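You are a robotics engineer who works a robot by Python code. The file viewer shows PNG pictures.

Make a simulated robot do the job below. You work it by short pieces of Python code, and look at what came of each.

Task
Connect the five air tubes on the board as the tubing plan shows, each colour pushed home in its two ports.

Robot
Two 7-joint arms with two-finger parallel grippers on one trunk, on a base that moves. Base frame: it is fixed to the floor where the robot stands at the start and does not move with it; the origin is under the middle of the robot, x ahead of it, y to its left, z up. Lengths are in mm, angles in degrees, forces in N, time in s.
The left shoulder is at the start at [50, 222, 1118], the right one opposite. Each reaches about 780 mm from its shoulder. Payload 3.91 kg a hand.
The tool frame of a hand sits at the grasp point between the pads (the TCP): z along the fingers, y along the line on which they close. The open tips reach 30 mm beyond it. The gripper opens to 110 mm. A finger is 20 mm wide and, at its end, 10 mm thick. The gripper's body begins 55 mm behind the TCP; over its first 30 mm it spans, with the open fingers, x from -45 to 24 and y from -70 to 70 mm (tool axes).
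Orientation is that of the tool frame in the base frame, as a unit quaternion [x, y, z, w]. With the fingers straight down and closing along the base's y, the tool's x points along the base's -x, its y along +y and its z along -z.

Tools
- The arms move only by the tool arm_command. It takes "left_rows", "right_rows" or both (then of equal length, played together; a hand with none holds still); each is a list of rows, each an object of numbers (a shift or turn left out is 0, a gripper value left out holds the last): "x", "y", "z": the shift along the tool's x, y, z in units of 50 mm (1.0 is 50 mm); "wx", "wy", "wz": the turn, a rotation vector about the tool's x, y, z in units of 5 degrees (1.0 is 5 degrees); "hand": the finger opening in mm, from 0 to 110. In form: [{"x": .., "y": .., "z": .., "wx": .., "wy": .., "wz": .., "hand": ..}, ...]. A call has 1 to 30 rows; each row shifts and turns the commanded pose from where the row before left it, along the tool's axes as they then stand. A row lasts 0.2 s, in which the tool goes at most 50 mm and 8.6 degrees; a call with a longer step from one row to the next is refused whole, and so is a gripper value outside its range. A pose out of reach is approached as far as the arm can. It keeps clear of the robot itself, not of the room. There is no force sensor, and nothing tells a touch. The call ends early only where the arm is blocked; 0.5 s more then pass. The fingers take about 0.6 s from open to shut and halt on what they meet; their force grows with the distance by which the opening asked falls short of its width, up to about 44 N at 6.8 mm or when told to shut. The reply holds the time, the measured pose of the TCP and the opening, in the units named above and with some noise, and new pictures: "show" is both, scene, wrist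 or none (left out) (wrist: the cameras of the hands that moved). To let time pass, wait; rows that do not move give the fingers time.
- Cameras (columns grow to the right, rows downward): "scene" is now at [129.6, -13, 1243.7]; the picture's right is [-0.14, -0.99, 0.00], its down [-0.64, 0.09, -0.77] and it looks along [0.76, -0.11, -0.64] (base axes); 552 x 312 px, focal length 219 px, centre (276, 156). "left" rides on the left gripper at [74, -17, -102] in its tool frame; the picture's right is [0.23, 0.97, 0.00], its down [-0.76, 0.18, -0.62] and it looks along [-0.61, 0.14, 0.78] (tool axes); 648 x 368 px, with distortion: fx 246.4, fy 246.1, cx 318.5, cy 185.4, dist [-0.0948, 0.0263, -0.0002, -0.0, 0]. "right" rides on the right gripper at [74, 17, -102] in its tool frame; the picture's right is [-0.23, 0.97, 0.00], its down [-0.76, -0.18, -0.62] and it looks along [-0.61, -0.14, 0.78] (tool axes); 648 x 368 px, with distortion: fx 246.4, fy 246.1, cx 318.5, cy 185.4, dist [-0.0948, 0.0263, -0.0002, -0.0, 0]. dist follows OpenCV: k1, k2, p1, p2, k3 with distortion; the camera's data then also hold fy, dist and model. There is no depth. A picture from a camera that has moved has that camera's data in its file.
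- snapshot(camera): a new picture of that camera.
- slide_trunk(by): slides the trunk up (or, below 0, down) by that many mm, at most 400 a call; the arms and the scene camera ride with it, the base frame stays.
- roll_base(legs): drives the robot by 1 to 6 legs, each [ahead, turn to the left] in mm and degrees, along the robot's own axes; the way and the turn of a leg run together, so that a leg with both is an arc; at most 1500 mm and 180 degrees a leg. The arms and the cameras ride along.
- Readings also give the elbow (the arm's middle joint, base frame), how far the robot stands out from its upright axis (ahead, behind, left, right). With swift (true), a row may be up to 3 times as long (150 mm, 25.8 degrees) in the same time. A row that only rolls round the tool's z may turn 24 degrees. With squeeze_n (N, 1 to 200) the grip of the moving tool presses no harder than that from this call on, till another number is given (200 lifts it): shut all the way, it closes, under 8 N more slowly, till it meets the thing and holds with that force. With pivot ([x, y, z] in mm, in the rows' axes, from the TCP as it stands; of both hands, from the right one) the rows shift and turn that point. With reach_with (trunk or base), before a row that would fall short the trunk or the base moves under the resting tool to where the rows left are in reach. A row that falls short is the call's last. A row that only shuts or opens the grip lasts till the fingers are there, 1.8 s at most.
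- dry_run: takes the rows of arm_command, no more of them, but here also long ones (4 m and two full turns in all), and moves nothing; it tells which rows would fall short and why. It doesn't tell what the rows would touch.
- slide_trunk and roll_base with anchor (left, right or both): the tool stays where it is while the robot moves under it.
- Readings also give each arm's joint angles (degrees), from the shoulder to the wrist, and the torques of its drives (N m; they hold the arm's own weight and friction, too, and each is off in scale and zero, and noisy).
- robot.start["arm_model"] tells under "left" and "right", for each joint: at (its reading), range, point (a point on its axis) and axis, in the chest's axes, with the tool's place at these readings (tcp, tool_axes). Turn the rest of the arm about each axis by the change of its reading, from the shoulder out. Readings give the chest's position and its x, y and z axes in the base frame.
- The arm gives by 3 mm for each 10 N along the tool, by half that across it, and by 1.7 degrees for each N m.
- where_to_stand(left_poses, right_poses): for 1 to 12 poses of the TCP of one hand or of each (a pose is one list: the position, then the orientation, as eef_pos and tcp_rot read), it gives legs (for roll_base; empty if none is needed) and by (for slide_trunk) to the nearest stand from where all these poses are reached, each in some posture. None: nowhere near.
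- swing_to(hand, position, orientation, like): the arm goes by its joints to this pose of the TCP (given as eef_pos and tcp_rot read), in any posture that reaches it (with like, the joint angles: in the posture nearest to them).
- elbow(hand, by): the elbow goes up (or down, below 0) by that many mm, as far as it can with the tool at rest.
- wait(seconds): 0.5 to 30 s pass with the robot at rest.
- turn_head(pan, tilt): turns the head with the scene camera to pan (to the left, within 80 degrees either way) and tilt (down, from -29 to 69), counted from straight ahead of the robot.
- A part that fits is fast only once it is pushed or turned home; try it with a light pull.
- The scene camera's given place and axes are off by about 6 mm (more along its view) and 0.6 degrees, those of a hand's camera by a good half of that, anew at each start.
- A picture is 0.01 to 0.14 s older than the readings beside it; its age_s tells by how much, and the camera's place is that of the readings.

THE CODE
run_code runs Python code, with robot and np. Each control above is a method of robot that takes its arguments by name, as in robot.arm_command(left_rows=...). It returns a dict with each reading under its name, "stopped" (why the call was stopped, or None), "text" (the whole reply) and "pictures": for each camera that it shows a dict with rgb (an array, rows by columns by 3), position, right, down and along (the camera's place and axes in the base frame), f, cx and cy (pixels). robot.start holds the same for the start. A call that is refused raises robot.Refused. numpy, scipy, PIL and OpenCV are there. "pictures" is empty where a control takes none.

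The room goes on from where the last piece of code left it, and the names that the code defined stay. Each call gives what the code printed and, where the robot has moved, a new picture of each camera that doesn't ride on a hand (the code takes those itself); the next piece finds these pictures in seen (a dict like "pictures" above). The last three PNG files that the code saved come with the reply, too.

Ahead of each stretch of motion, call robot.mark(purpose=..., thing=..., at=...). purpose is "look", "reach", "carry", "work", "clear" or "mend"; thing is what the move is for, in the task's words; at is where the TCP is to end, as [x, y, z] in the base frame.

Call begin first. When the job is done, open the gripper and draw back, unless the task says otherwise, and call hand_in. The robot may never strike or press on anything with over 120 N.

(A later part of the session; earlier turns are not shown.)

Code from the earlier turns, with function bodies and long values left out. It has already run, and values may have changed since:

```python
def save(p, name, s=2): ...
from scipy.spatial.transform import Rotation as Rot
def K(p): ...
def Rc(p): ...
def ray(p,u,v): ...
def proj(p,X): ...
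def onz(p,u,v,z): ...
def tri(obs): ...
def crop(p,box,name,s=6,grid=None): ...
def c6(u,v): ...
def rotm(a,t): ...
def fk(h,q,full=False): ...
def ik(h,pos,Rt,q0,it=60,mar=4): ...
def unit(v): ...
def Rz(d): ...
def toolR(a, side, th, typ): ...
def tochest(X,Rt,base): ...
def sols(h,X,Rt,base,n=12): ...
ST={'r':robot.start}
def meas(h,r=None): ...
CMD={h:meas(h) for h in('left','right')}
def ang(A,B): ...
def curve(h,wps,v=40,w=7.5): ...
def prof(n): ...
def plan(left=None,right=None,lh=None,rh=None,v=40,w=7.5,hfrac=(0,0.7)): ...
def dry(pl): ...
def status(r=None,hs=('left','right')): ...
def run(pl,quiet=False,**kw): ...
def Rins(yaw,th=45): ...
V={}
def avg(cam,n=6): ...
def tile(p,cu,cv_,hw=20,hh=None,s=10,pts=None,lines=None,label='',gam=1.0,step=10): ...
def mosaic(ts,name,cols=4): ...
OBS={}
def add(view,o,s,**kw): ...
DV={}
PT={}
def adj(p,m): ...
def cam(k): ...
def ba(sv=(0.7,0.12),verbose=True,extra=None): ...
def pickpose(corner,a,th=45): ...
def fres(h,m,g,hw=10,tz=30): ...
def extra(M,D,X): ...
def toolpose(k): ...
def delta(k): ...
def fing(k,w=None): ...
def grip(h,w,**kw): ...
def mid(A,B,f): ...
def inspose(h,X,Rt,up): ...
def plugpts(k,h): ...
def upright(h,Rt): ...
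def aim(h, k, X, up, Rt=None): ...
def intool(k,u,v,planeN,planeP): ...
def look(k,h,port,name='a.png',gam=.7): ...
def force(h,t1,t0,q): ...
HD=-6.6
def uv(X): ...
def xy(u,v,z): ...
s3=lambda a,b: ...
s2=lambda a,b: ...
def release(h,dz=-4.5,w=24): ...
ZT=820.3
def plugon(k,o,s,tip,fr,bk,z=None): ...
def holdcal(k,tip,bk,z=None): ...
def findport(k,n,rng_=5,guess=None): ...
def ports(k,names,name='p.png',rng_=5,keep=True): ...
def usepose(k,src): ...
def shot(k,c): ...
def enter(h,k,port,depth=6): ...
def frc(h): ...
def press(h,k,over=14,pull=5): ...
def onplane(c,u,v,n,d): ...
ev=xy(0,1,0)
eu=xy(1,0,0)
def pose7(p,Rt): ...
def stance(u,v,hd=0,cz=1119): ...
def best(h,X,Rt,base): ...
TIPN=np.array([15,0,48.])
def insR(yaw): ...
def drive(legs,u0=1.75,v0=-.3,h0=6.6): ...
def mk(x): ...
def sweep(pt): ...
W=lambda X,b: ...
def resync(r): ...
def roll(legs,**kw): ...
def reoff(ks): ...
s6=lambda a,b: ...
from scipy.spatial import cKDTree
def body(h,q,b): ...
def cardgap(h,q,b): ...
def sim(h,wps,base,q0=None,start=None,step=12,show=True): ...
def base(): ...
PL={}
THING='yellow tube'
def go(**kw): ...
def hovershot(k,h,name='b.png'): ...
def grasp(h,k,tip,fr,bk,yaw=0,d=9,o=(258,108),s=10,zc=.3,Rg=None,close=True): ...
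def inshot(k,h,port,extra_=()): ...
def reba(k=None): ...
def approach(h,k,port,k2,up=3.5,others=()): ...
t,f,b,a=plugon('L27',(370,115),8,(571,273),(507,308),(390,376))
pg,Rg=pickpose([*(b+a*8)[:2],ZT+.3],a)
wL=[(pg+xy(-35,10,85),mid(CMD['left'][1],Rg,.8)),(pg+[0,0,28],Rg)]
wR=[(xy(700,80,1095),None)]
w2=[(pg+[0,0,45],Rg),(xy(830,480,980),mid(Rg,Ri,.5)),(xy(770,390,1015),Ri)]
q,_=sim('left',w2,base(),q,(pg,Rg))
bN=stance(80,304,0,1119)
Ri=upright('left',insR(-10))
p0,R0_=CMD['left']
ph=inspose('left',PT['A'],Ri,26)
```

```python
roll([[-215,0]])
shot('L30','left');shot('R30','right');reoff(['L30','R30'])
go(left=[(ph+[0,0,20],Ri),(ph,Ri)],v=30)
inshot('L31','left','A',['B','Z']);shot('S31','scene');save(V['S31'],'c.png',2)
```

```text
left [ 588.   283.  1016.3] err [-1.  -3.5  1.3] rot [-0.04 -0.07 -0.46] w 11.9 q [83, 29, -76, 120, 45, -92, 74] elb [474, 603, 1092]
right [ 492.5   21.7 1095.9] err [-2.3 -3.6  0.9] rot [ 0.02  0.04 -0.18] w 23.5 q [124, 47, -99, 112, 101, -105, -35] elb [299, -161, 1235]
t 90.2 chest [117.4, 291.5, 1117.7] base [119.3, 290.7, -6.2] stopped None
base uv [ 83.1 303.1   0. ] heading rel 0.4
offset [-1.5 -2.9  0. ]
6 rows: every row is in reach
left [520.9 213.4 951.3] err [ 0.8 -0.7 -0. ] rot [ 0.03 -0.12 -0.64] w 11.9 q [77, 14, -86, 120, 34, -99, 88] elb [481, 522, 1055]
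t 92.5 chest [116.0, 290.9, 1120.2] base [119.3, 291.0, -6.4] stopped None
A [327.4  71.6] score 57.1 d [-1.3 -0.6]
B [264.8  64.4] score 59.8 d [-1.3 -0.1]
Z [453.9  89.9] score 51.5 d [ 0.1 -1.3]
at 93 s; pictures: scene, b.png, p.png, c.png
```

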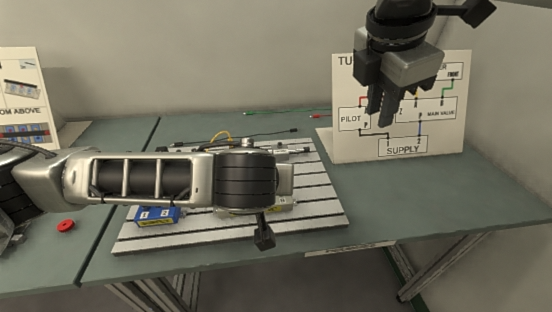

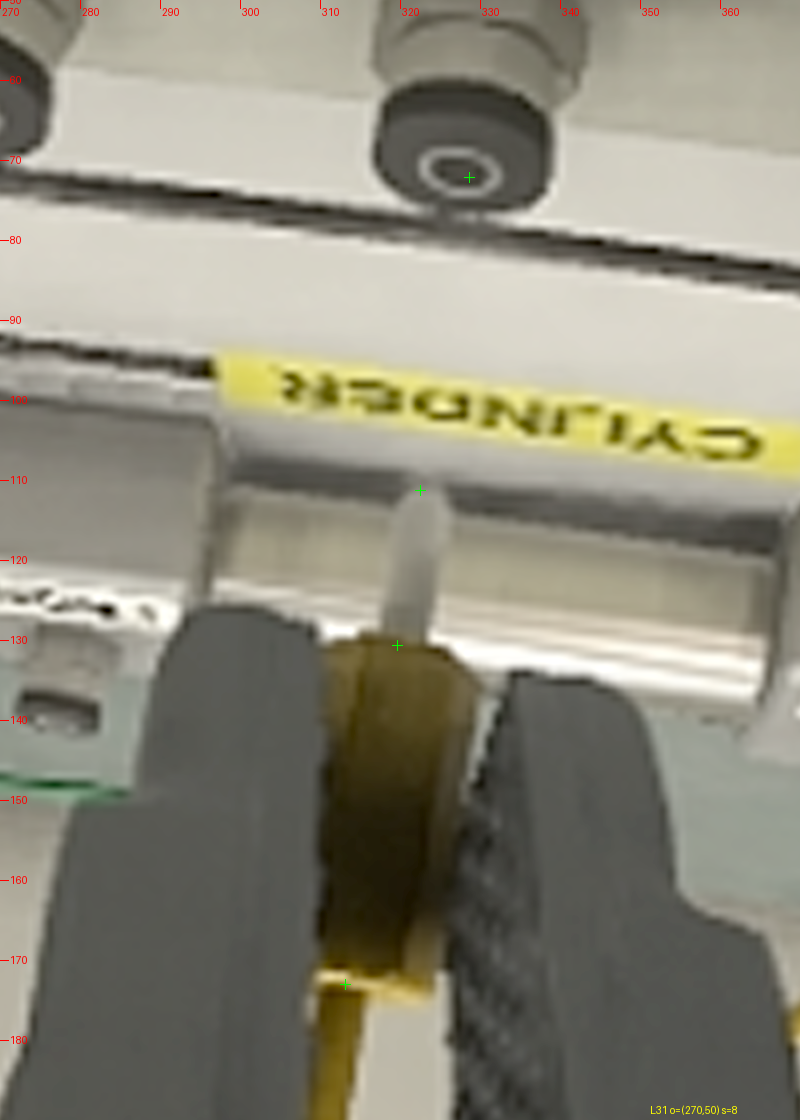

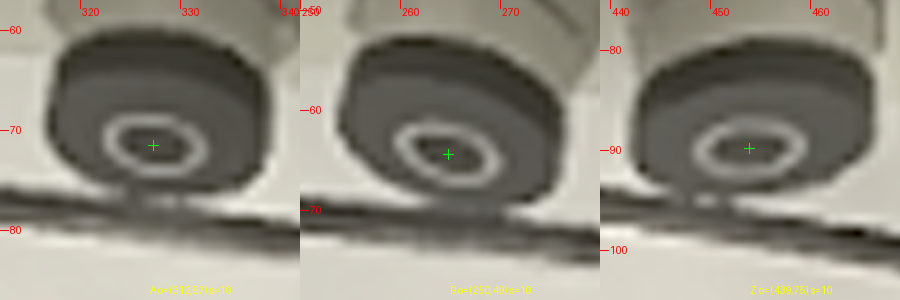

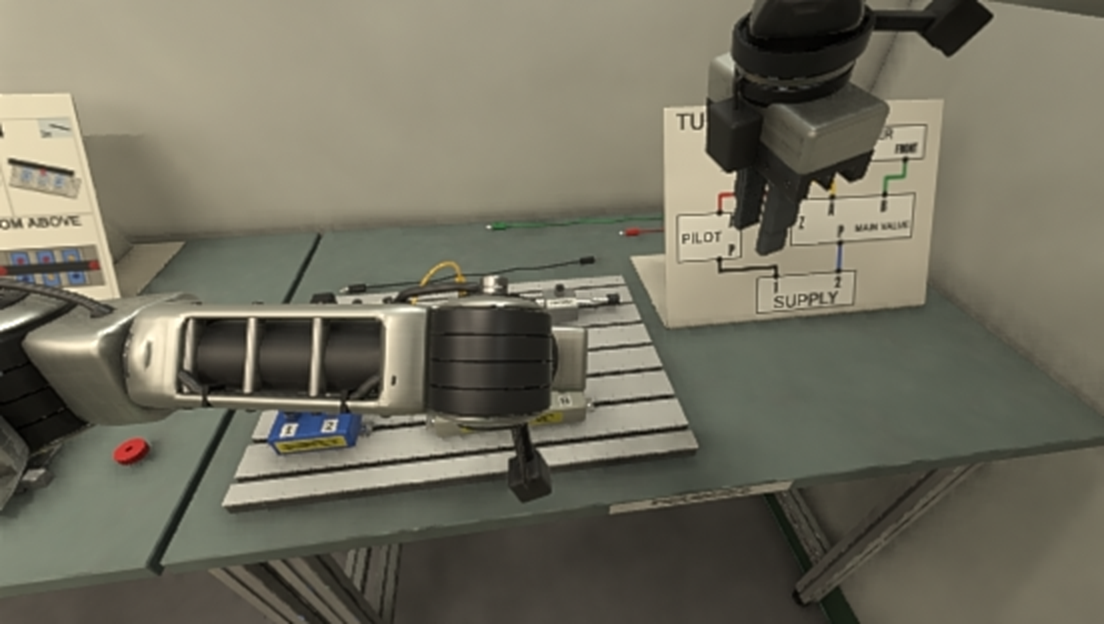

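```python
holdcal('L28g',(322.7,110.7),(313.2,173))
for n,x in dict(A=(327.4,71.6),B=(264.8,64.4),Z=(453.9,89.9)).items(): OBS[('L31',n)]=x
V['L31']['sv']=(1.0,.25);reba('L31')
approach('left','L31','A','L32',others=['B','Z'])
```

```text
TIP [14.14 -0.41 48.03] back [-13.4    0.1   20.61] len 38.9 [ 0.708 -0.013  0.706]
L31 [ 0.49 -0.05  0.67 -0.01 -0.08  0.25]
3 rows: every row is in reach
left [520.7 214.7 928.9] err [ 1.8  0.7 -0.4] rot [ 0.29 -0.21 -0.64] w 11.9 q [75, 14, -89, 120, 30, -97, 89] elb [479, 527, 1045]
t 93.4 chest [116.0, 290.9, 1120.2] base [119.3, 291.0, -6.4] stopped None
tip - port [-0.5 -0.   3.6] torques [10.17, -1.03, 7.88, 1.58, -0.91, 0.14, 0.02]
A [322.7 102.8] score 29.9 d [-0.9 -2.8]
B [258.8  94.8] score 46.7 d [-1.2 -2.5]
Z [451.8 121.5] score 52.9 d [ 0.3 -3.5]
L32 [ 0.35  1.13  0.72 -0.08 -0.02  0.13]
tip-port [0.6  0.52 4.88]
at 93 s; pictures: scene, b.png, p.png
```

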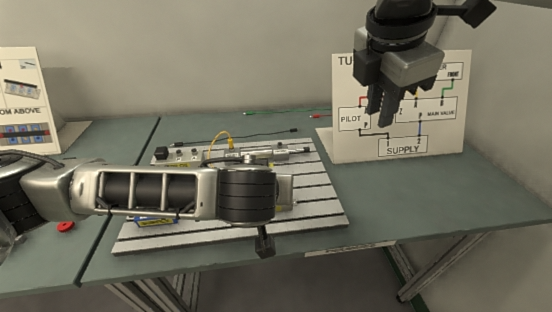

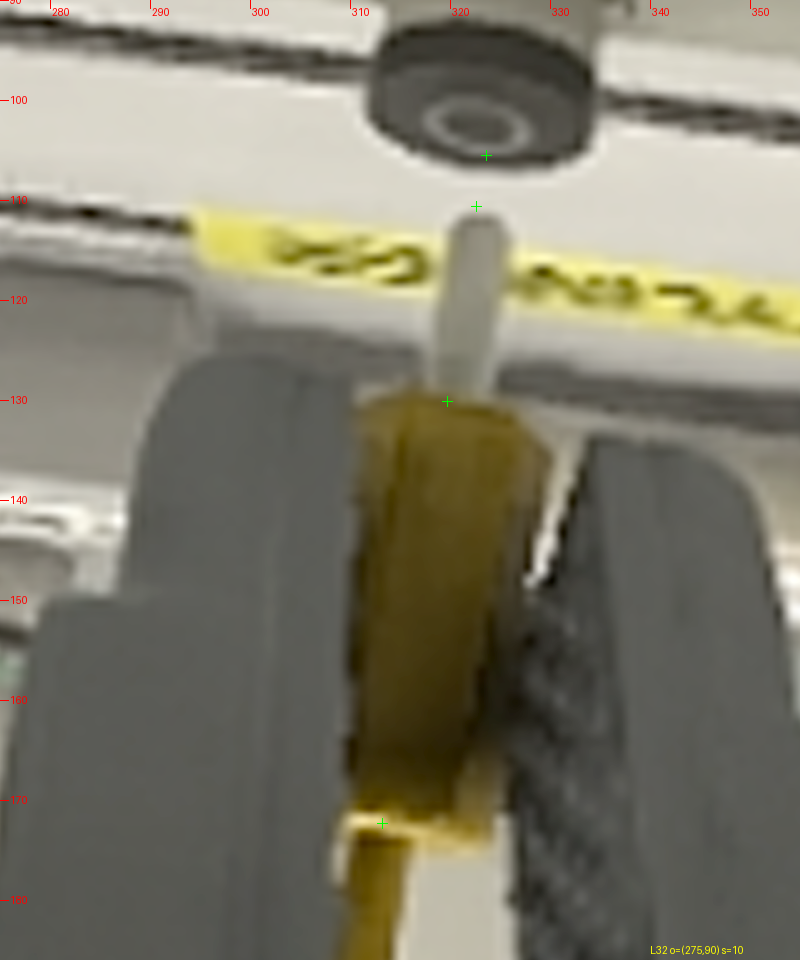

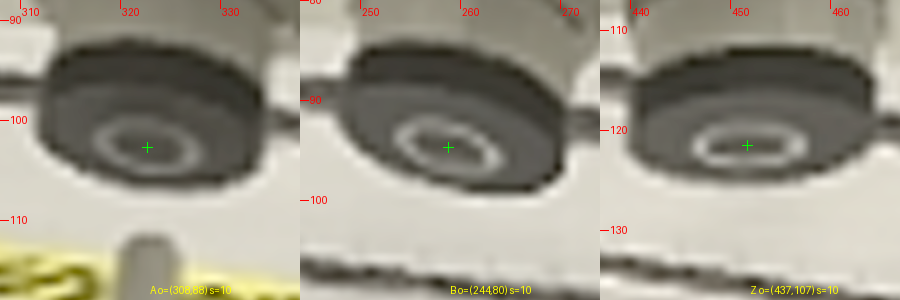

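```python
holdcal('L28g',(322.7,111.2),(313.2,173));enter('left','L32','A');print(frc('left'));look('L33','left','A','b.png')
```

```text
TIP [13.91 -0.33 47.8 ] back [-13.39   0.1   20.62] len 38.5 [ 0.708 -0.011  0.706]
tip-port [0.62 0.6  5.21]
left [519.5 213.3 920.5] err [ 1.3 -0.1  2.4] rot [ 0.17 -0.66 -0.52] w 11.9 q [74, 14, -90, 119, 28, -96, 89] elb [477, 526, 1035]
t 94.6 chest [115.9, 291.0, 1120.2] base [119.3, 291.0, -6.4] stopped None
[ 4.3 -1.1  3.3]
tip - port [-1.  -0.6 -6.2] torques [8.22, -1.34, 5.74, 2.52, 0.12, 0.21, 0.07]
at 95 s; pictures: scene, b.png
```

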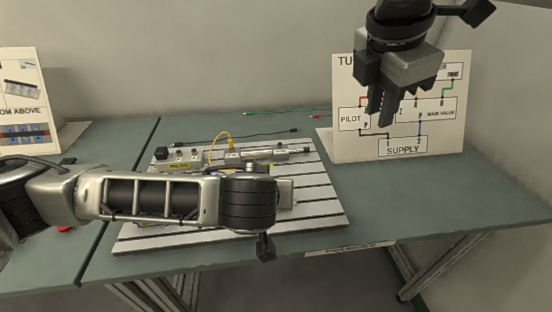

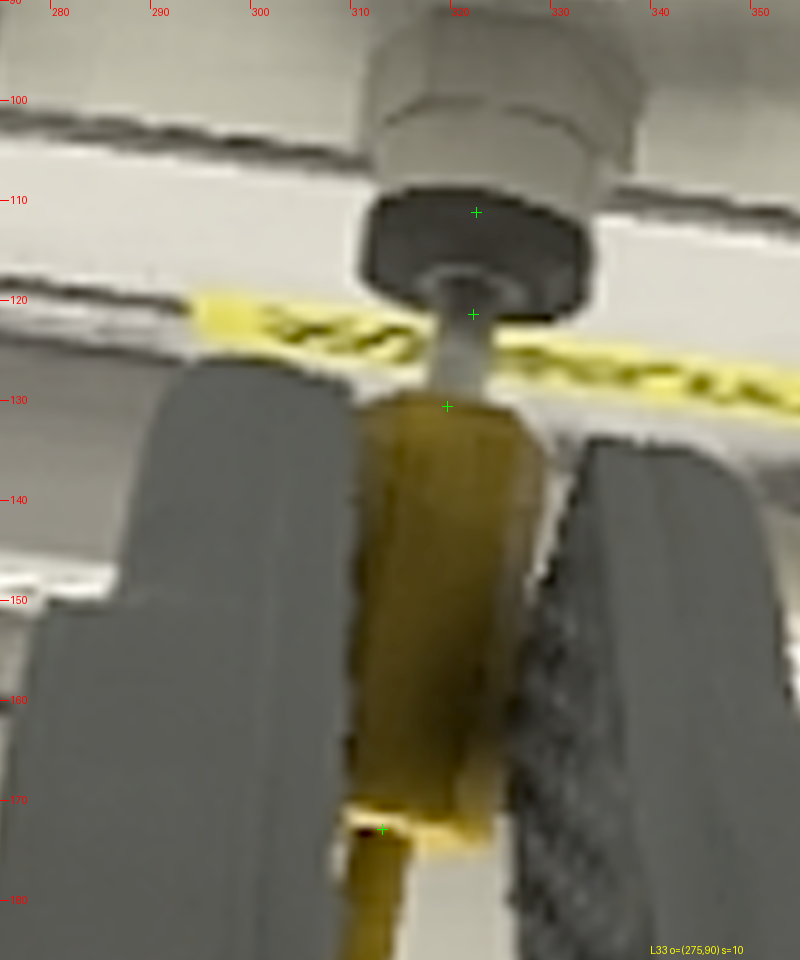

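```python
press('left','L34',over=12,pull=5)
```

```text
left [519.6 213.9 911.1] err [ 1.4  0.5 13. ] rot [-0.55 -1.8  -0.39] w 11.7 q [73, 14, -92, 119, 26, -96, 91] elb [477, 528, 1034]
t 95.8 chest [114.7, 292.3, 1118.7] base [119.3, 291.1, -6.4] stopped None
press force [ 1.2  1.7 26.4]
left [521.2 212.  911.9] err [ 3.  -1.4 -3.2] rot [ 0.32 -0.06 -0.37] w 11.4 q [74, 14, -91, 119, 29, -96, 90] elb [478, 524, 1036]
t 96.8 chest [118.4, 291.2, 1116.9] base [119.3, 291.0, -6.4] stopped None
pull force [ 8.2 -0.  -9.6]
at 97 s; pictures: scene, a.png
```

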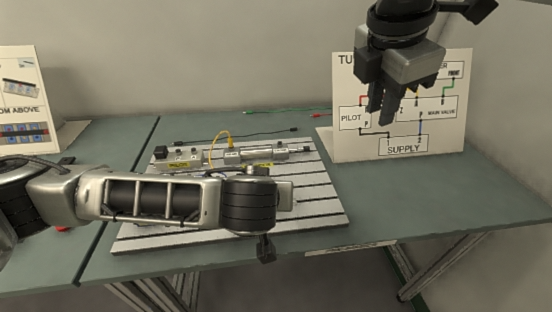

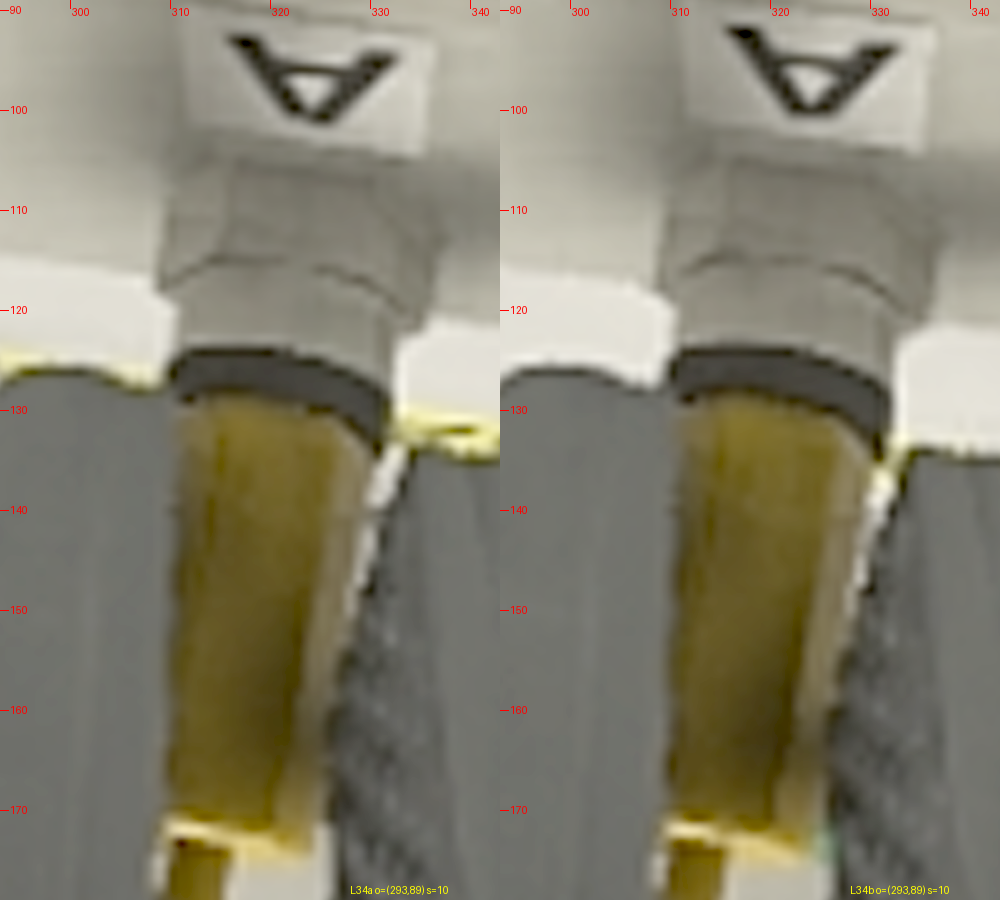

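```python
p0,R0_=CMD['left'];p0=p0-[0,0,4.5];RLw=toolR(Rz(-15)@ev,[0,0,-1],80,'U')
wL=[(p0-R0_[:,2]*40+[0,0,12],R0_),(xy(490,400,1030),mid(R0_,RLw,.45)),(xy(520,570,1050),RLw)]
qL,_=sim('left',wL,base())
bF=stance(292,304,0,1118)
b,a=PL['redL'];sh=xy(292-83,0,0)
for yw in(14,22):
    pg,Rg=pickpose([*(b+a*12)[:2],ZT+.3],Rz(yw)@-a)
    q,_=sim('right',[(xy(840,150,1000),mid(CMD['right'][1],Rg,.8)),(pg+[0,0,28],Rg),(pg,Rg)],bF,None,(CMD['right'][0]+sh,CMD['right'][1]))
GP=np.array([-10,0,30])+5.5*unit([1,0,-1])
def Rdrag(pitch,lean,yaw=0): return Rz(yaw)@rotm(ev,np.radians(-lean))@rotm(eu,np.radians(pitch))@toolR(-ev,[0,0,-1],45,'U')
Rd=Rdrag(38,20,-8);print(uv(Rd[:,2]).round(2),uv(Rd@unit([-1,0,-1])).round(2))
q,_=sim('right',[(pg+xy(-4,30,12),Rg),(xy(880,385,836)-Rd@GP,Rd)],bF,q,(pg,Rg))
pg2,Rg2=pickpose(xy(880,382,821),Rz(-25)@ev);q,_=sim('left',[(pg2+[0,0,28],Rg2),(pg2,Rg2)],bF,qL,(wL[-1][0]+sh,RLw))
Ri=insR(-58);sim('left',[(pg2+[0,0,45],Rg2),(xy(780,450,1000),mid(Rg2,Ri,.6)),(PT['pA']+[0,0,26]-Ri@TIPN,Ri),(PT['pA']-[0,0,28]-Ri@TIPN,Ri)],bF,q,(pg2,Rg2))
```

```text
left [462. 276. 951.] [76, 12, -87, 126, 34, -105, 93] worst 0.2 elb [ 420.  570. 1048.] card 243
left [ 490.  400. 1030.] [90, 40, -71, 123, 79, -94, 26] worst 0.0 elb [ 373.  703. 1123.] card 281
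left [ 520.  570. 1050.] [101, 52, -82, 103, 92, -111, -55] worst 0.0 elb [ 328.  747. 1159.] card 402
right [ 840.  150. 1000.] [108, 11, -113, 73, 82, -102, -50] worst 0.0 elb [ 625.   42. 1202.] card 29
right [907.  38. 877.] [93, 13, -123, 53, 70, -84, -62] worst 0.0 elb [ 636.   31. 1121.] card 5
right [907.  38. 849.] [89, 12, -124, 50, 70, -82, -61] worst 0.0 elb [ 637.   38. 1103.] card 4
right [ 840.  150. 1000.] [109, 14, -113, 78, 79, -99, -53] worst 0.0 elb [ 623.   30. 1205.] card 29
right [906.  37. 877.] [95, 17, -124, 62, 66, -80, -63] worst 0.0 elb [ 631.    8. 1130.] card -2
right [906.  37. 849.] [91, 16, -124, 60, 65, -78, -62] worst 0.0 elb [ 633.   15. 1113.] card -5
[ 0.32 -0.17 -0.93] [-0.1   0.81  0.58]
right [902.  67. 861.] [92, 13, -123, 60, 66, -81, -60] worst 0.0 elb [ 636.   30. 1119.] card -4
right [871. 383. 861.] [80, -19, -90, 32, 61, -80, -26] worst 3.7 elb [ 613.  198. 1071.] card 25
left [874. 369. 877.] [84, -10, -107, 42, 59, -97, -60] worst 0.1 elb [ 630.  455. 1084.] card 142
left [874. 369. 849.] [81, -12, -109, 38, 58, -94, -60] worst 0.0 elb [ 625.  446. 1066.] card 142
left [874. 369. 894.] [86, -9, -106, 44, 60, -99, -61] worst 0.0 elb [ 632.  459. 1093.] card 141
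left [ 780.  450. 1000.] [88, 41, -74, 101, 83, -91, -22] worst 0.0 elb [ 580.  706. 1113.] card 158
left [673. 460. 952.] [62, 74, -67, 134, 82, -47, 0] worst 0.0 elb [ 433.  808. 1079.] card 352
left [673. 460. 898.] [56, 73, -72, 131, 73, -40, -1] worst 0.0 elb [ 432.  805. 1064.] card 365
at 97 s; pictures: none, as the robot has not moved
```

```python
CARD=np.array([xy(u,v,z) for v in np.arange(58,-370,-10) for (u,z) in [(646+(797-646)*t,820+267*t) for t in np.linspace(0,1,32)]]+[xy(u,v,823) for u in range(646,840,10) for v in range(58,-370,-10)]+[xy(797+40*t,v,1086-266*t) for v in np.arange(-30,-280,-10) for t in np.linspace(0,1,26)])
CT=cKDTree(CARD)
def body(h,q,b):
    p,Rt,pts,_=fk(h,q,True);Wd=lambda X:X@Rz(b[2]).T+[b[0],b[1],b[3]]
    t=np.linspace(0,1,14)[:,None];out=[(Wd(pts[1]+(pts[3]-pts[1])*t),58),(Wd(pts[3]+(pts[5]-pts[3])*t),48),(Wd(pts[5]+(p-Rt[:,2]*90-pts[5])*t),45)]
    out.append((Wd(np.array([[x,y,z] for x in(-45,24) for y in(-70,0,70) for z in(-55,-100)]+[[x,y,30] for x in(-10,10) for y in(-25,25)])@Rt.T+p),0))
    out.append((Wd((np.array([[85,17 if h=='right' else -17,-112]])@Rt.T+p)),35));return out
for vb,hd,ub in[(304,0,292),(325,0,292),(315,6,280)]:
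  bF=stance(ub,vb,hd,1118)
  for th in(45,35):
    for yw in(-4,4,12):
        pg,Rg=pickpose([*(b+a*15)[:2],ZT+.3],Rz(yw)@-a,th);s=''
        for j3 in(-122,-142):
            q,e1,e2=ik('right',*tochest(pg+[0,0,14],Rg,bF),[90+(-122-j3)*.3,5,j3,45,70-(j3+122)*.9,-84,-62]);s+=f' {q.round().astype(int).tolist()} e{e1:.0f} gap {cardgap("right",q,bF):.0f} |'
        print(vb,hd,th,yw,s)
```

```text
304 0 45 -4  [80, -6, -121, 8, 75, -89, -71] e2 gap 45 | [81, -7, -139, 8, 93, -88, -71] e2 gap 45 |
304 0 45 4  [87, 5, -122, 35, 73, -88, -63] e0 gap 15 | [91, 2, -139, 36, 90, -82, -62] e0 gap 23 |
304 0 45 12  [90, 11, -123, 49, 70, -84, -61] e0 gap 5 | [96, 6, -141, 49, 87, -77, -60] e0 gap 17 |
304 0 35 -4  [80, -5, -127, 16, 71, -92, -64] e8 gap 45 | [72, -14, -143, 6, 87, -90, -76] e9 gap 27 |
304 0 35 4  [83, -1, -127, 28, 69, -90, -62] e0 gap 39 | [86, -4, -143, 28, 85, -86, -61] e0 gap 46 |
304 0 35 12  [88, 6, -128, 46, 66, -87, -57] e0 gap 23 | [92, 2, -143, 46, 80, -81, -55] e0 gap 35 |
325 0 45 -4  [81, -3, -121, 10, 75, -88, -72] e0 gap 48 | [82, -4, -139, 10, 93, -86, -71] e0 gap 49 |
325 0 45 4  [87, 9, -122, 38, 73, -86, -63] e0 gap 18 | [92, 5, -140, 38, 90, -81, -62] e0 gap 27 |
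325 0 45 12  [91, 14, -123, 51, 70, -83, -62] e0 gap 8 | [96, 9, -141, 50, 86, -75, -60] e0 gap 20 |
325 0 35 -4  [79, -5, -126, 12, 71, -90, -67] e21 gap 47 | [74, -10, -143, 6, 87, -88, -74] e6 gap 33 |
325 0 35 4  [84, 3, -127, 32, 68, -89, -61] e0 gap 40 | [87, 0, -143, 32, 84, -85, -60] e0 gap 49 |
325 0 35 12  [89, 9, -128, 48, 65, -86, -57] e0 gap 26 | [93, 5, -143, 48, 79, -80, -55] e0 gap 38 |
315 6 45 -4  [85, 10, -121, 29, 76, -91, -62] e0 gap 23 | [89, 8, -140, 29, 94, -86, -61] e0 gap 30 |
315 6 45 4  [89, 17, -123, 45, 73, -88, -59] e0 gap 9 | [94, 12, -141, 45, 90, -81, -58] e0 gap 21 |
315 6 45 12  [92, 21, -124, 56, 70, -84, -59] e0 gap 2 | [98, 15, -143, 56, 86, -75, -57] e0 gap 16 |
315 6 35 -4  [78, -1, -126, 8, 72, -91, -68] e0 gap 52 | [78, -2, -143, 8, 88, -90, -68] e0 gap 52 |
315 6 35 4  [86, 11, -127, 40, 69, -91, -57] e0 gap 30 | [90, 7, -143, 40, 84, -85, -56] e0 gap 41 |
315 6 35 12  [90, 16, -129, 54, 65, -87, -54] e0 gap 20 | [95, 12, -143, 54, 78, -81, -52] e0 gap 32 |
at 97 s; pictures: none, as the robot has not moved
```

```python
RLw=toolR(Rz(-20)@ev,[0,0,-1],88,'U');wL[1]=(xy(490,410,1030),mid(R0_,RLw,.45));wL[2]=(xy(540,610,1050),RLw)
robot.mark(purpose='clear',thing=THING,at=wL[-1][0].tolist())
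release('left',w=22);go(left=wL,v=40)
shot('S35','scene');tile(V['S35'],240,170,130,75,6).save('a.png');shot('L35','left');save(V['L35'],'b.png')
```

```text
17 rows: every row is in reach
left [ 611.1  542.  1051. ] err [ 4.6 -1.9  1. ] rot [-0.03  0.24 -0.47] w 21.7 q [99, 55, -79, 92, 94, -109, -73] elb [401, 717, 1150]
t 101.5 chest [116.8, 291.7, 1116.4] base [119.3, 291.0, -6.4] stopped None
at 102 s; pictures: scene, a.png, b.png
```

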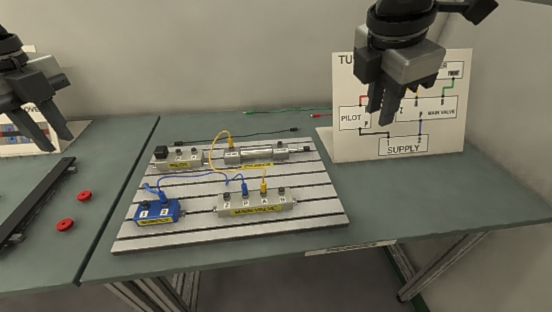

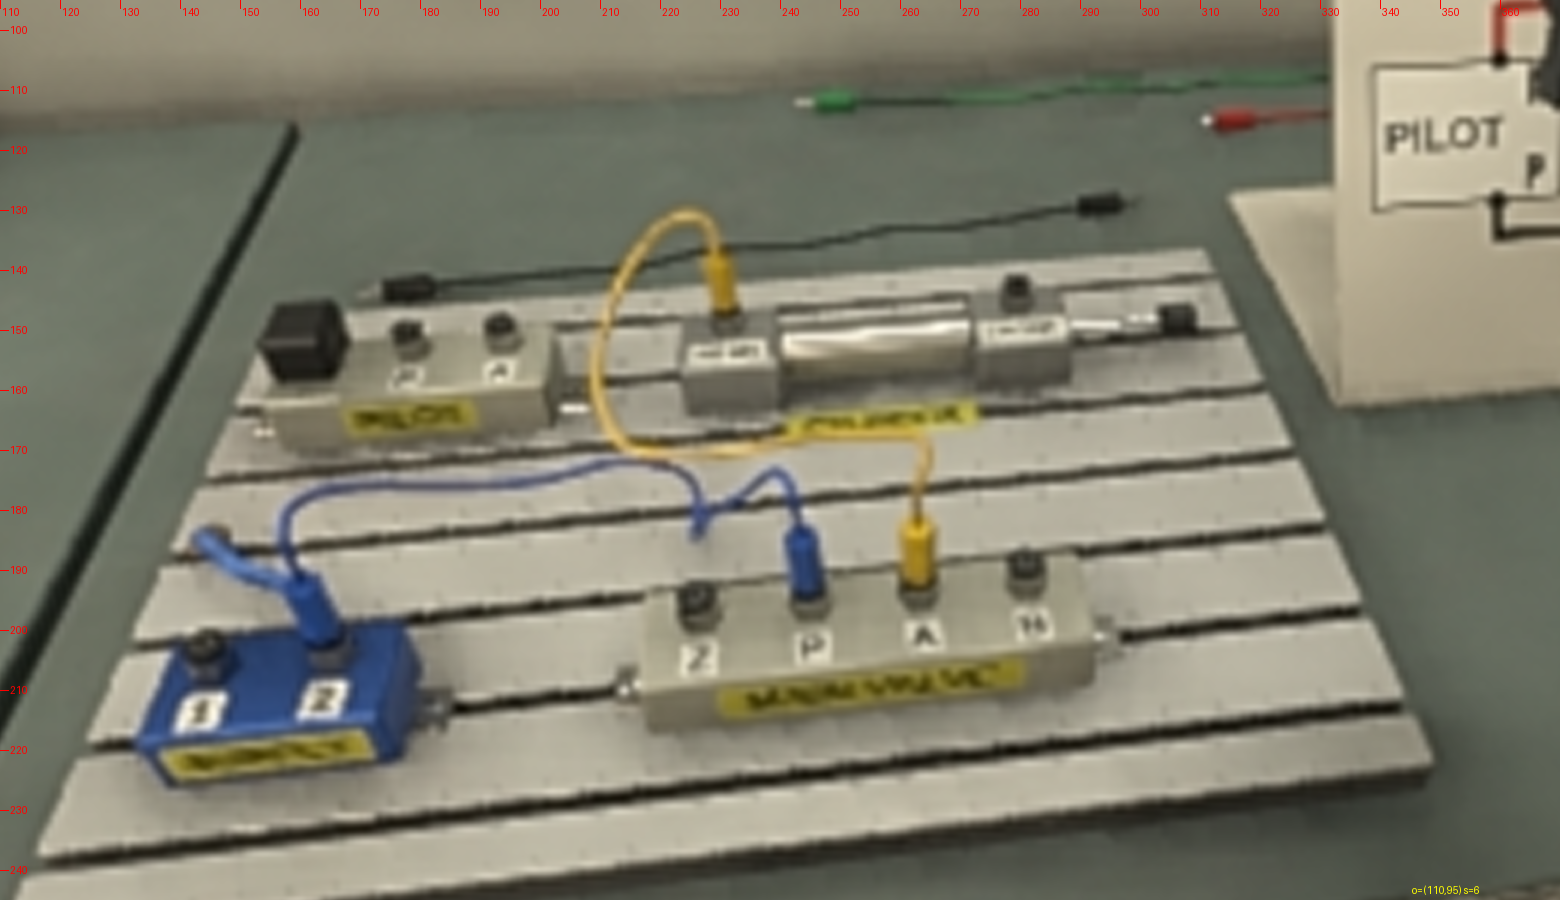

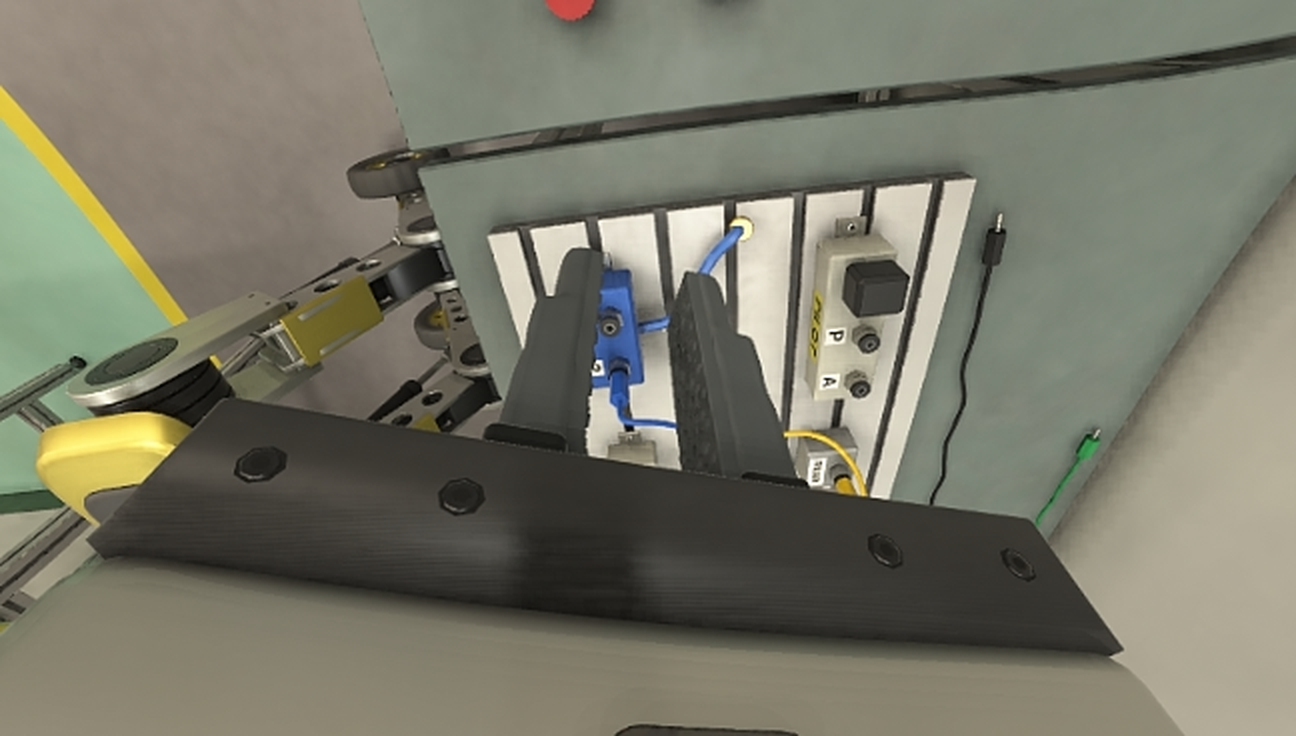

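```python
def reoff(ks):
    P_=[];yw=[]
    for k in ks:
        usepose(k,'free');DV.pop(k,None);p,Rt=toolpose(k);h=V[k]['cam'];P_.append((CMD[h][0],p));yw.append(np.degrees(Rot.from_matrix(Rt@CMD[h][1].T).as_rotvec()[2]))
    yw=np.mean(yw);c0=np.mean([x[0] for x in P_],0);c1=np.mean([x[1] for x in P_],0);c1[2]=c0[2];print('offset',(c1-c0).round(1),'yaw',yw.round(2))
    for h in CMD: CMD[h]=(Rz(yw)@(CMD[h][0]-c0)+c1,Rz(yw)@CMD[h][1])
    for k in ks: V[k]['cmd']=CMD[V[k]['cam']];usepose(k,'mix')
NV=[35]
def rollto(u,v=None):
    b=base();cur=uv([b[0],b[1],0]);hd=b[2]-HD
    r=roll([[u-cur[0],-hd if abs(hd)>.5 else 0]]);NV[0]+=1;ks=[f'Lr{NV[0]}',f'Rr{NV[0]}'];shot(ks[0],'left');shot(ks[1],'right');reoff(ks);return ks
shot('R35','right');reoff(['L35','R35'])
THING='red tube'
b,a=PL['redL'];pg,Rg=pickpose([*(b+a*14)[:2],ZT+.3],Rz(6)@-a,35)
sh=xy(293-83,0,0);pre=xy(805,190,1000);Rpre=mid(CMD['right'][1],Rg,.8)
q,_=sim('right',[(pre-sh,Rpre)],base());bF=stance(293,304,0,1117)
sim('right',[(pg+xy(-15,40,60),Rg),(pg+[0,0,26],Rg),(pg,Rg)],bF,q,(pre,Rpre))
robot.mark(purpose='reach',thing=THING,at=pg.tolist())
go(right=[(pre-sh,Rpre)],rh=28,v=38)
ks=rollto(293);save(V[ks[1]],'a.png')
```

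```text
offset [1.9 0.4 0. ] yaw -0.33
right [ 595.  190. 1000.] [108, 2, -116, 71, 86, -111, -39] worst 0.0 elb [ 419.   90. 1201.] card 148
right [893.  85. 906.] [93, 1, -128, 45, 74, -96, -56] worst 0.0 elb [ 641.   93. 1121.] card 59
right [908.  45. 872.] [88, 2, -130, 37, 72, -90, -59] worst 0.1 elb [ 640.   86. 1093.] card 33
right [908.  45. 846.] [83, 0, -131, 31, 71, -88, -60] worst 0.0 elb [ 637.   97. 1070.] card 33
7 rows: every row is in reach
right [610.9 120.4 998.6] err [-2.   0.  -1.4] rot [-0.04  0.11  0.16] w 27.7 q [111, 1, -120, 72, 90, -107, -38] elb [424, 50, 1213]
t 103.3 chest [117.2, 291.0, 1119.1] base [119.3, 291.0, -6.4] stopped None
left [ 817.6  518.9 1051.8] err [-0.1  0.6  1.8] rot [-0.   -0.02  0.16] w 21.7 q [99, 55, -79, 92, 94, -108, -73] elb [609, 696, 1153]
right [817.2  96.4 999.7] err [-1.2  1.7 -0.3] rot [0.11 0.11 0.47] w 27.7 q [111, 1, -120, 72, 90, -107, -38] elb [627, 22, 1215]
t 105.2 chest [323.6, 267.9, 1118.8] base [320.0, 267.8, -6.7] stopped None
base uv [290.7 303.3   0. ] heading rel -0.1
offset [-0.9  1.6  0. ] yaw 0.31
at 105 s; pictures: scene, a.png
```

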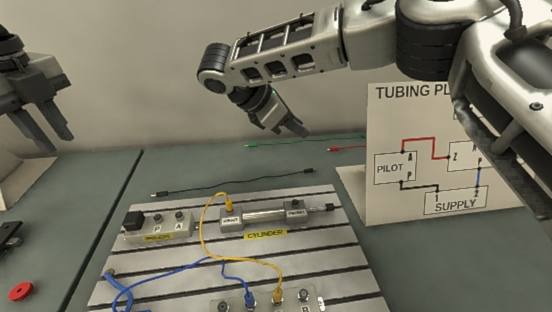

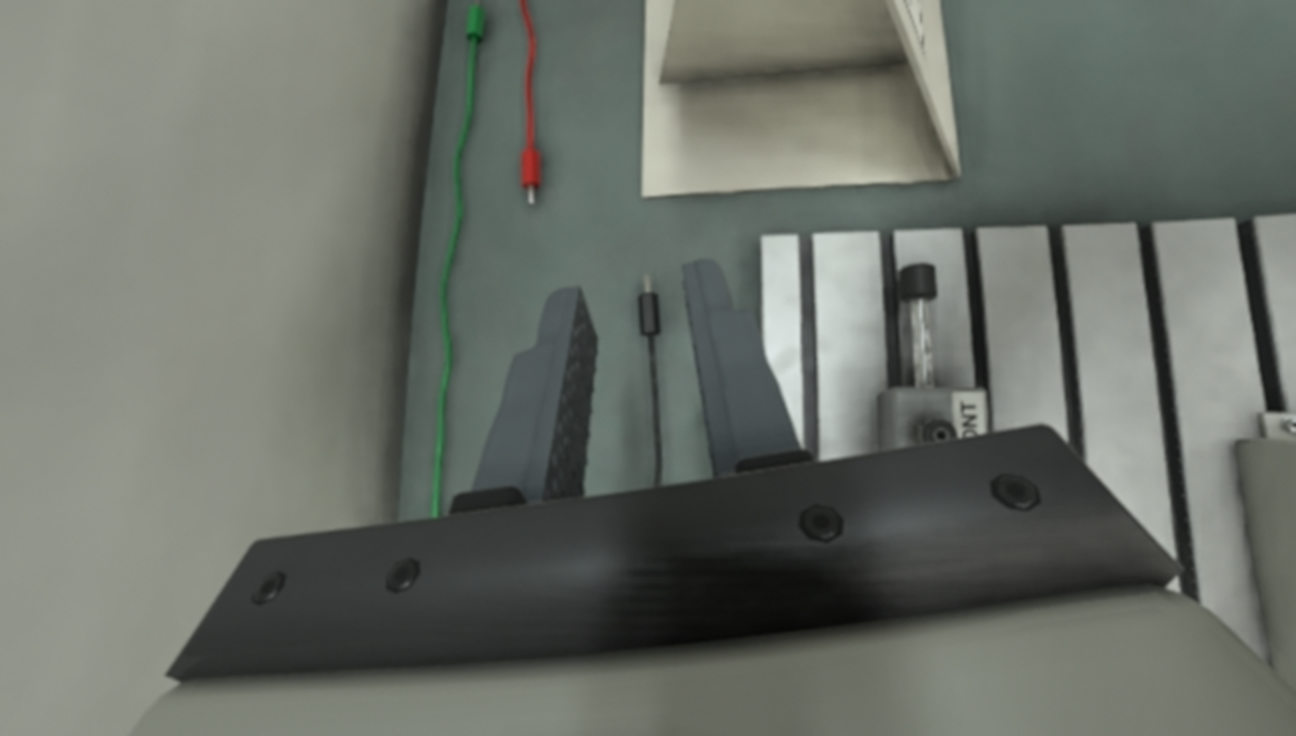

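```python
c=cam(ks[1]);print(uv(onz(c,*s2(532,205),826)).round(),uv(onz(c,*s2(531,150),826)).round())
q,_=sim('right',[(pg+xy(-15,40,60),Rg),(pg+[0,0,26],Rg),(pg,Rg)],base())
go(right=[(pg+xy(-15,40,60),Rg),(pg+[0,0,26],Rg)],v=30)
print('gap',cardgap('right',ST['r']['right_joint angles'],base()))
hovershot('R37','right');shot('S37','scene');save(V['S37'],'a.png',2)
```

```text
[911.  53. 826.] [914.  12. 826.]
right [893.  85. 906.] [94, -1, -133, 43, 78, -94, -56] worst 0.0 elb [ 638.  101. 1124.] card 65
right [908.  45. 872.] [88, 0, -134, 35, 76, -88, -60] worst 0.1 elb [ 637.   94. 1094.] card 38
right [908.  45. 846.] [83, -2, -135, 28, 76, -86, -61] worst 0.1 elb [ 633.  105. 1069.] card 38
9 rows: every row is in reach
right [907.8 -58.2 870.2] err [ 0.2  1.3 -1.8] rot [0.31 0.11 0.57] w 27.7 q [86, 3, -125, 37, 66, -91, -60] elb [642, 10, 1085]
t 107.3 chest [322.7, 267.6, 1119.5] base [322.1, 268.0, -6.6] stopped None
gap 30.38969918948682
at 107 s; pictures: scene, b.png, a.png
```

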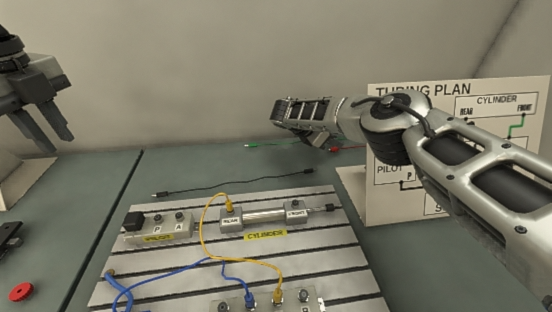

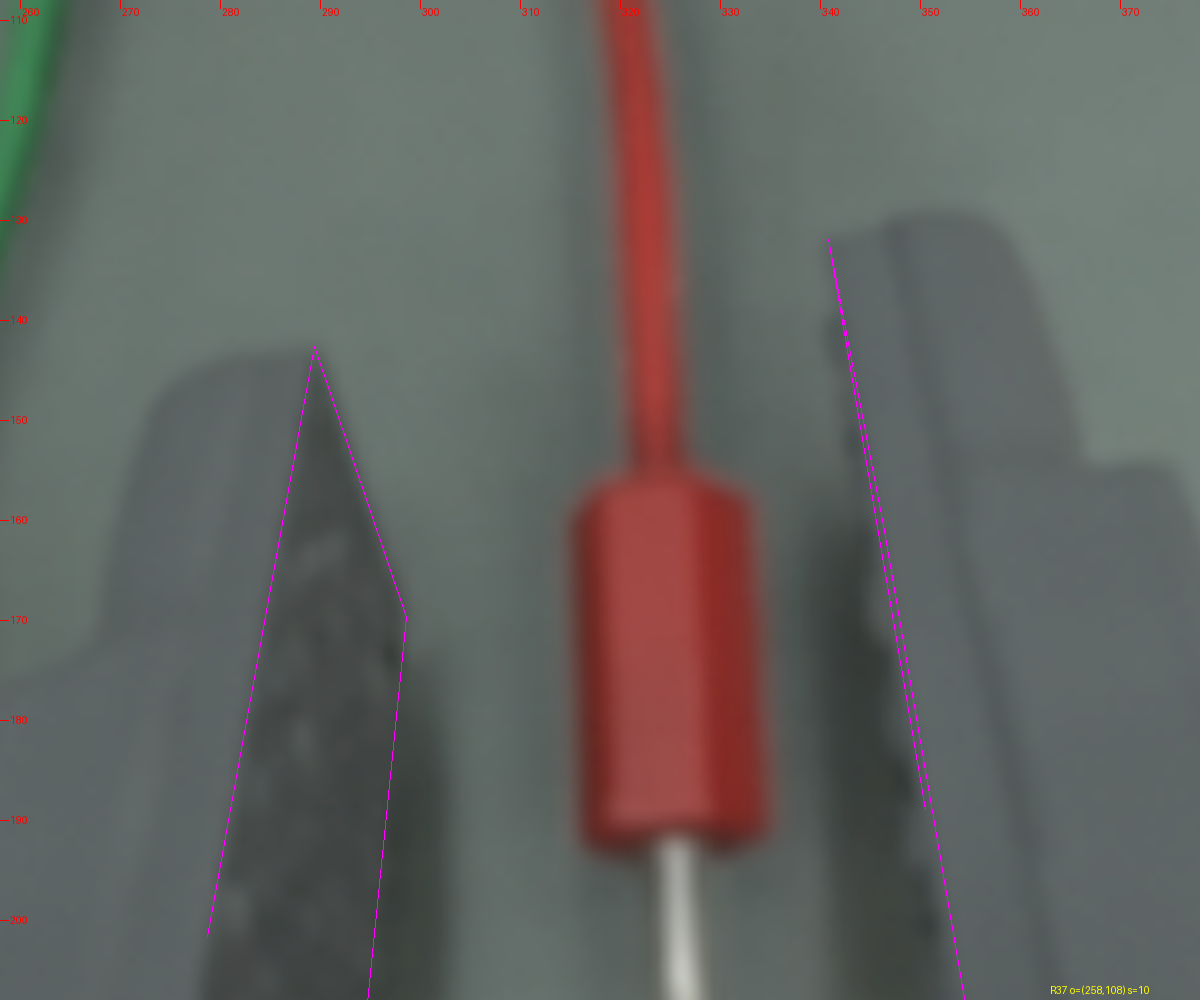

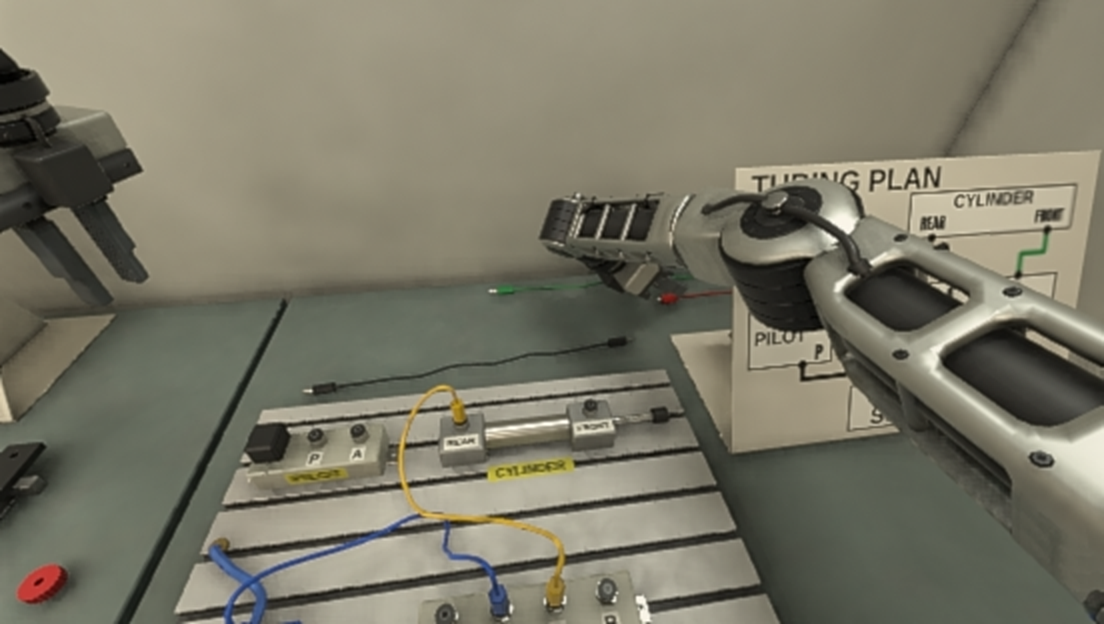

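```python
c=cam('R37');bk,fr=onz(c,258+66.2,108+50.0,825.9),onz(c,258+67.8,108+83.3,825.9);a=unit(fr-bk);print(uv(bk).round(1),np.linalg.norm(fr-bk))
pg,Rg=pickpose([*(bk+a*11)[:2],ZT+.6],Rz(6)@-a,35);dl=delta('R37')[0];pg=pg-dl*.7;print(dl)
go(right=[(pg+[0,0,8],Rg),(pg,Rg)],v=14)
grip('right',0);shot('R38','right');tile(V['R38'],318,170,40,45,10,gam=.8).save('b.png')
print('gap',cardgap('right',ST['r']['right_joint angles'],base()))
GPr=Rg.T@(np.r_[(bk+a*12)[:2],825.9]-pg);ar=Rg.T@(Rz(6)@a);print(GPr,ar)
def Rdrag(pitch,lean,yaw=0): return Rz(yaw)@rotm(ev,np.radians(-lean))@rotm(eu,np.radians(pitch))@toolR(-ev,[0,0,-1],35,'U')
for pitch,lean,vv in[(45,22,370),(50,25,380),(50,28,390)]:
    Rd=Rdrag(pitch,lean,-14);print(uv(Rd[:,2]).round(2),uv(Rd@ar).round(2),'low corner',min((xy(878,vv,838)-Rd@GPr+Rd@[x,y,30])[2] for x in(-10,10) for y in(-17,17)).round(1))
    w=[(pg+xy(-3,40,8),Rg),(xy(890,200,838)-mid(Rg,Rd,.45)@GPr,mid(Rg,Rd,.45)),(xy(878,vv,838)-Rd@GPr,Rd)];sim('right',w,base())
```

```text
[914.2  14.  825.9] 24.230973796979747
[-0.01964573  0.2043758  -0.67252351]
4 rows: every row is in reach
right [908.5 -59.4 845.6] err [-0.3  2.1 -1.2] rot [0.05 0.07 0.32] w 27.7 q [82, 1, -125, 30, 65, -88, -62] elb [640, 20, 1066]
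t 108.4 chest [322.8, 267.7, 1119.5] base [322.1, 268.0, -6.6] stopped None
right [908.5 -61.7 846.1] err [-0.3 -0.2 -0.7] rot [0.16 0.11 0.21] w 11.4 q [82, 1, -125, 31, 65, -88, -62] elb [644, 20, 1065]
t 109.0 chest [322.7, 267.7, 1119.5] base [322.1, 268.0, -6.6] stopped None
gap 31.15388945965485
[-6.94271251 -0.1008681  26.46978133] [-5.73576436e-01 -1.21087327e-17 -8.19152044e-01]
[ 0.32 -0.26 -0.91] [-0.09  0.75  0.66] low corner 827.9
right [907.  83. 855.] [81, -6, -124, 23, 66, -90, -63] worst 0.1 elb [ 628.  128. 1060.] card 37
right [884. 210. 863.] [85, -10, -114, 33, 72, -91, -41] worst 0.1 elb [ 628.  150. 1087.] card 50
right [867. 370. 863.] [80, -19, -90, 33, 58, -83, -19] worst 5.7 elb [ 610.  197. 1071.] card 120
[ 0.39 -0.19 -0.9 ] [-0.16  0.7   0.69] low corner 827.3
right [907.  83. 855.] [81, -6, -124, 23, 66, -90, -63] worst 0.1 elb [ 628.  128. 1060.] card 37
right [883. 209. 863.] [87, -6, -113, 41, 72, -90, -38] worst 0.1 elb [ 633.  132. 1095.] card 50
right [866. 378. 862.] [85, -18, -105, 37, 71, -76, -14] worst 0.0 elb [ 615.  193. 1090.] card 108
[ 0.43 -0.2  -0.88] [-0.19  0.71  0.68] low corner 826.6
right [907.  83. 855.] [81, -6, -124, 23, 66, -90, -63] worst 0.1 elb [ 628.  128. 1060.] card 37
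right [883. 209. 863.] [87, -5, -113, 43, 71, -89, -36] worst 0.1 elb [ 634.  127. 1096.] card 50
right [865. 389. 862.] [79, -19, -91, 37, 52, -80, -14] worst 0.6 elb [ 609.  197. 1065.] card 106
at 109 s; pictures: scene, b.png
```

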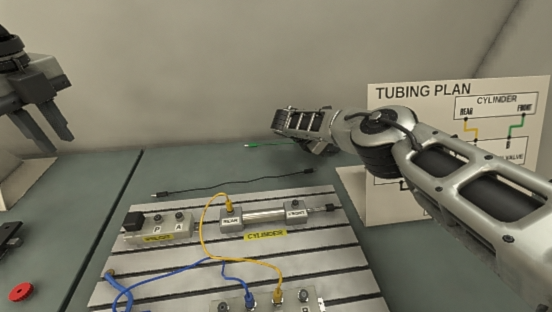

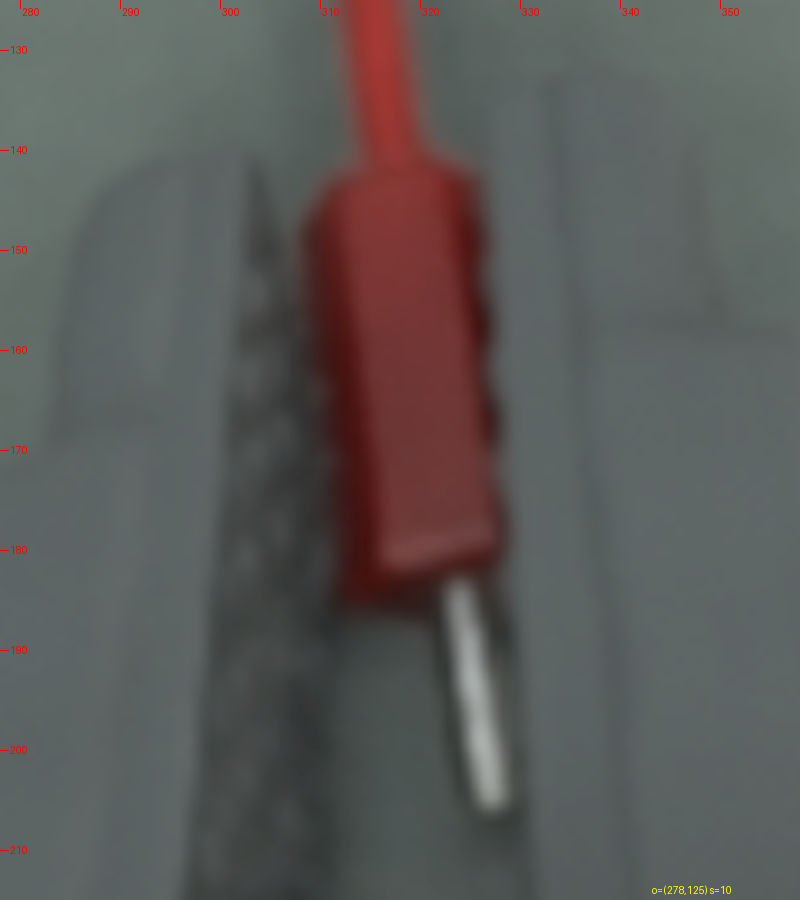

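```python
Rd=Rdrag(52,26,-19);print(uv(Rd@ar).round(2))
w=[(pg+xy(-4,40,9),Rg),(xy(888,200,840)-mid(Rg,Rd,.5)@GPr,mid(Rg,Rd,.5)),(xy(876,380,837.5)-Rd@GPr,Rd)];sim('right',w,base())
robot.mark(purpose='carry',thing=THING,at=w[-1][0].tolist())
go(right=w,v=30)
shot('R39','right');shot('S39','scene');save(V['R39'],'a.png');save(V['S39'],'b.png',2)
```

```text
[-0.13  0.69  0.71]
right [906.  83. 856.] [81, -5, -124, 25, 66, -91, -63] worst 0.0 elb [ 629.  125. 1063.] card 37
right [881. 208. 865.] [88, -3, -112, 46, 72, -89, -32] worst 0.0 elb [ 635.  117. 1100.] card 49
right [863. 379. 862.] [85, -18, -104, 39, 70, -76, -8] worst 0.0 elb [ 616.  191. 1089.] card 99
13 rows: every row is in reach
right [899.7 277.1 862.3] err [-1.1  0.2  0.8] rot [0.03 0.05 0.54] w 11.4 q [84, -17, -102, 41, 68, -77, -7] elb [636, 114, 1088]
t 112.1 chest [322.6, 267.9, 1119.3] base [322.1, 268.0, -6.6] stopped None
at 113 s; pictures: scene, a.png, b.png
```

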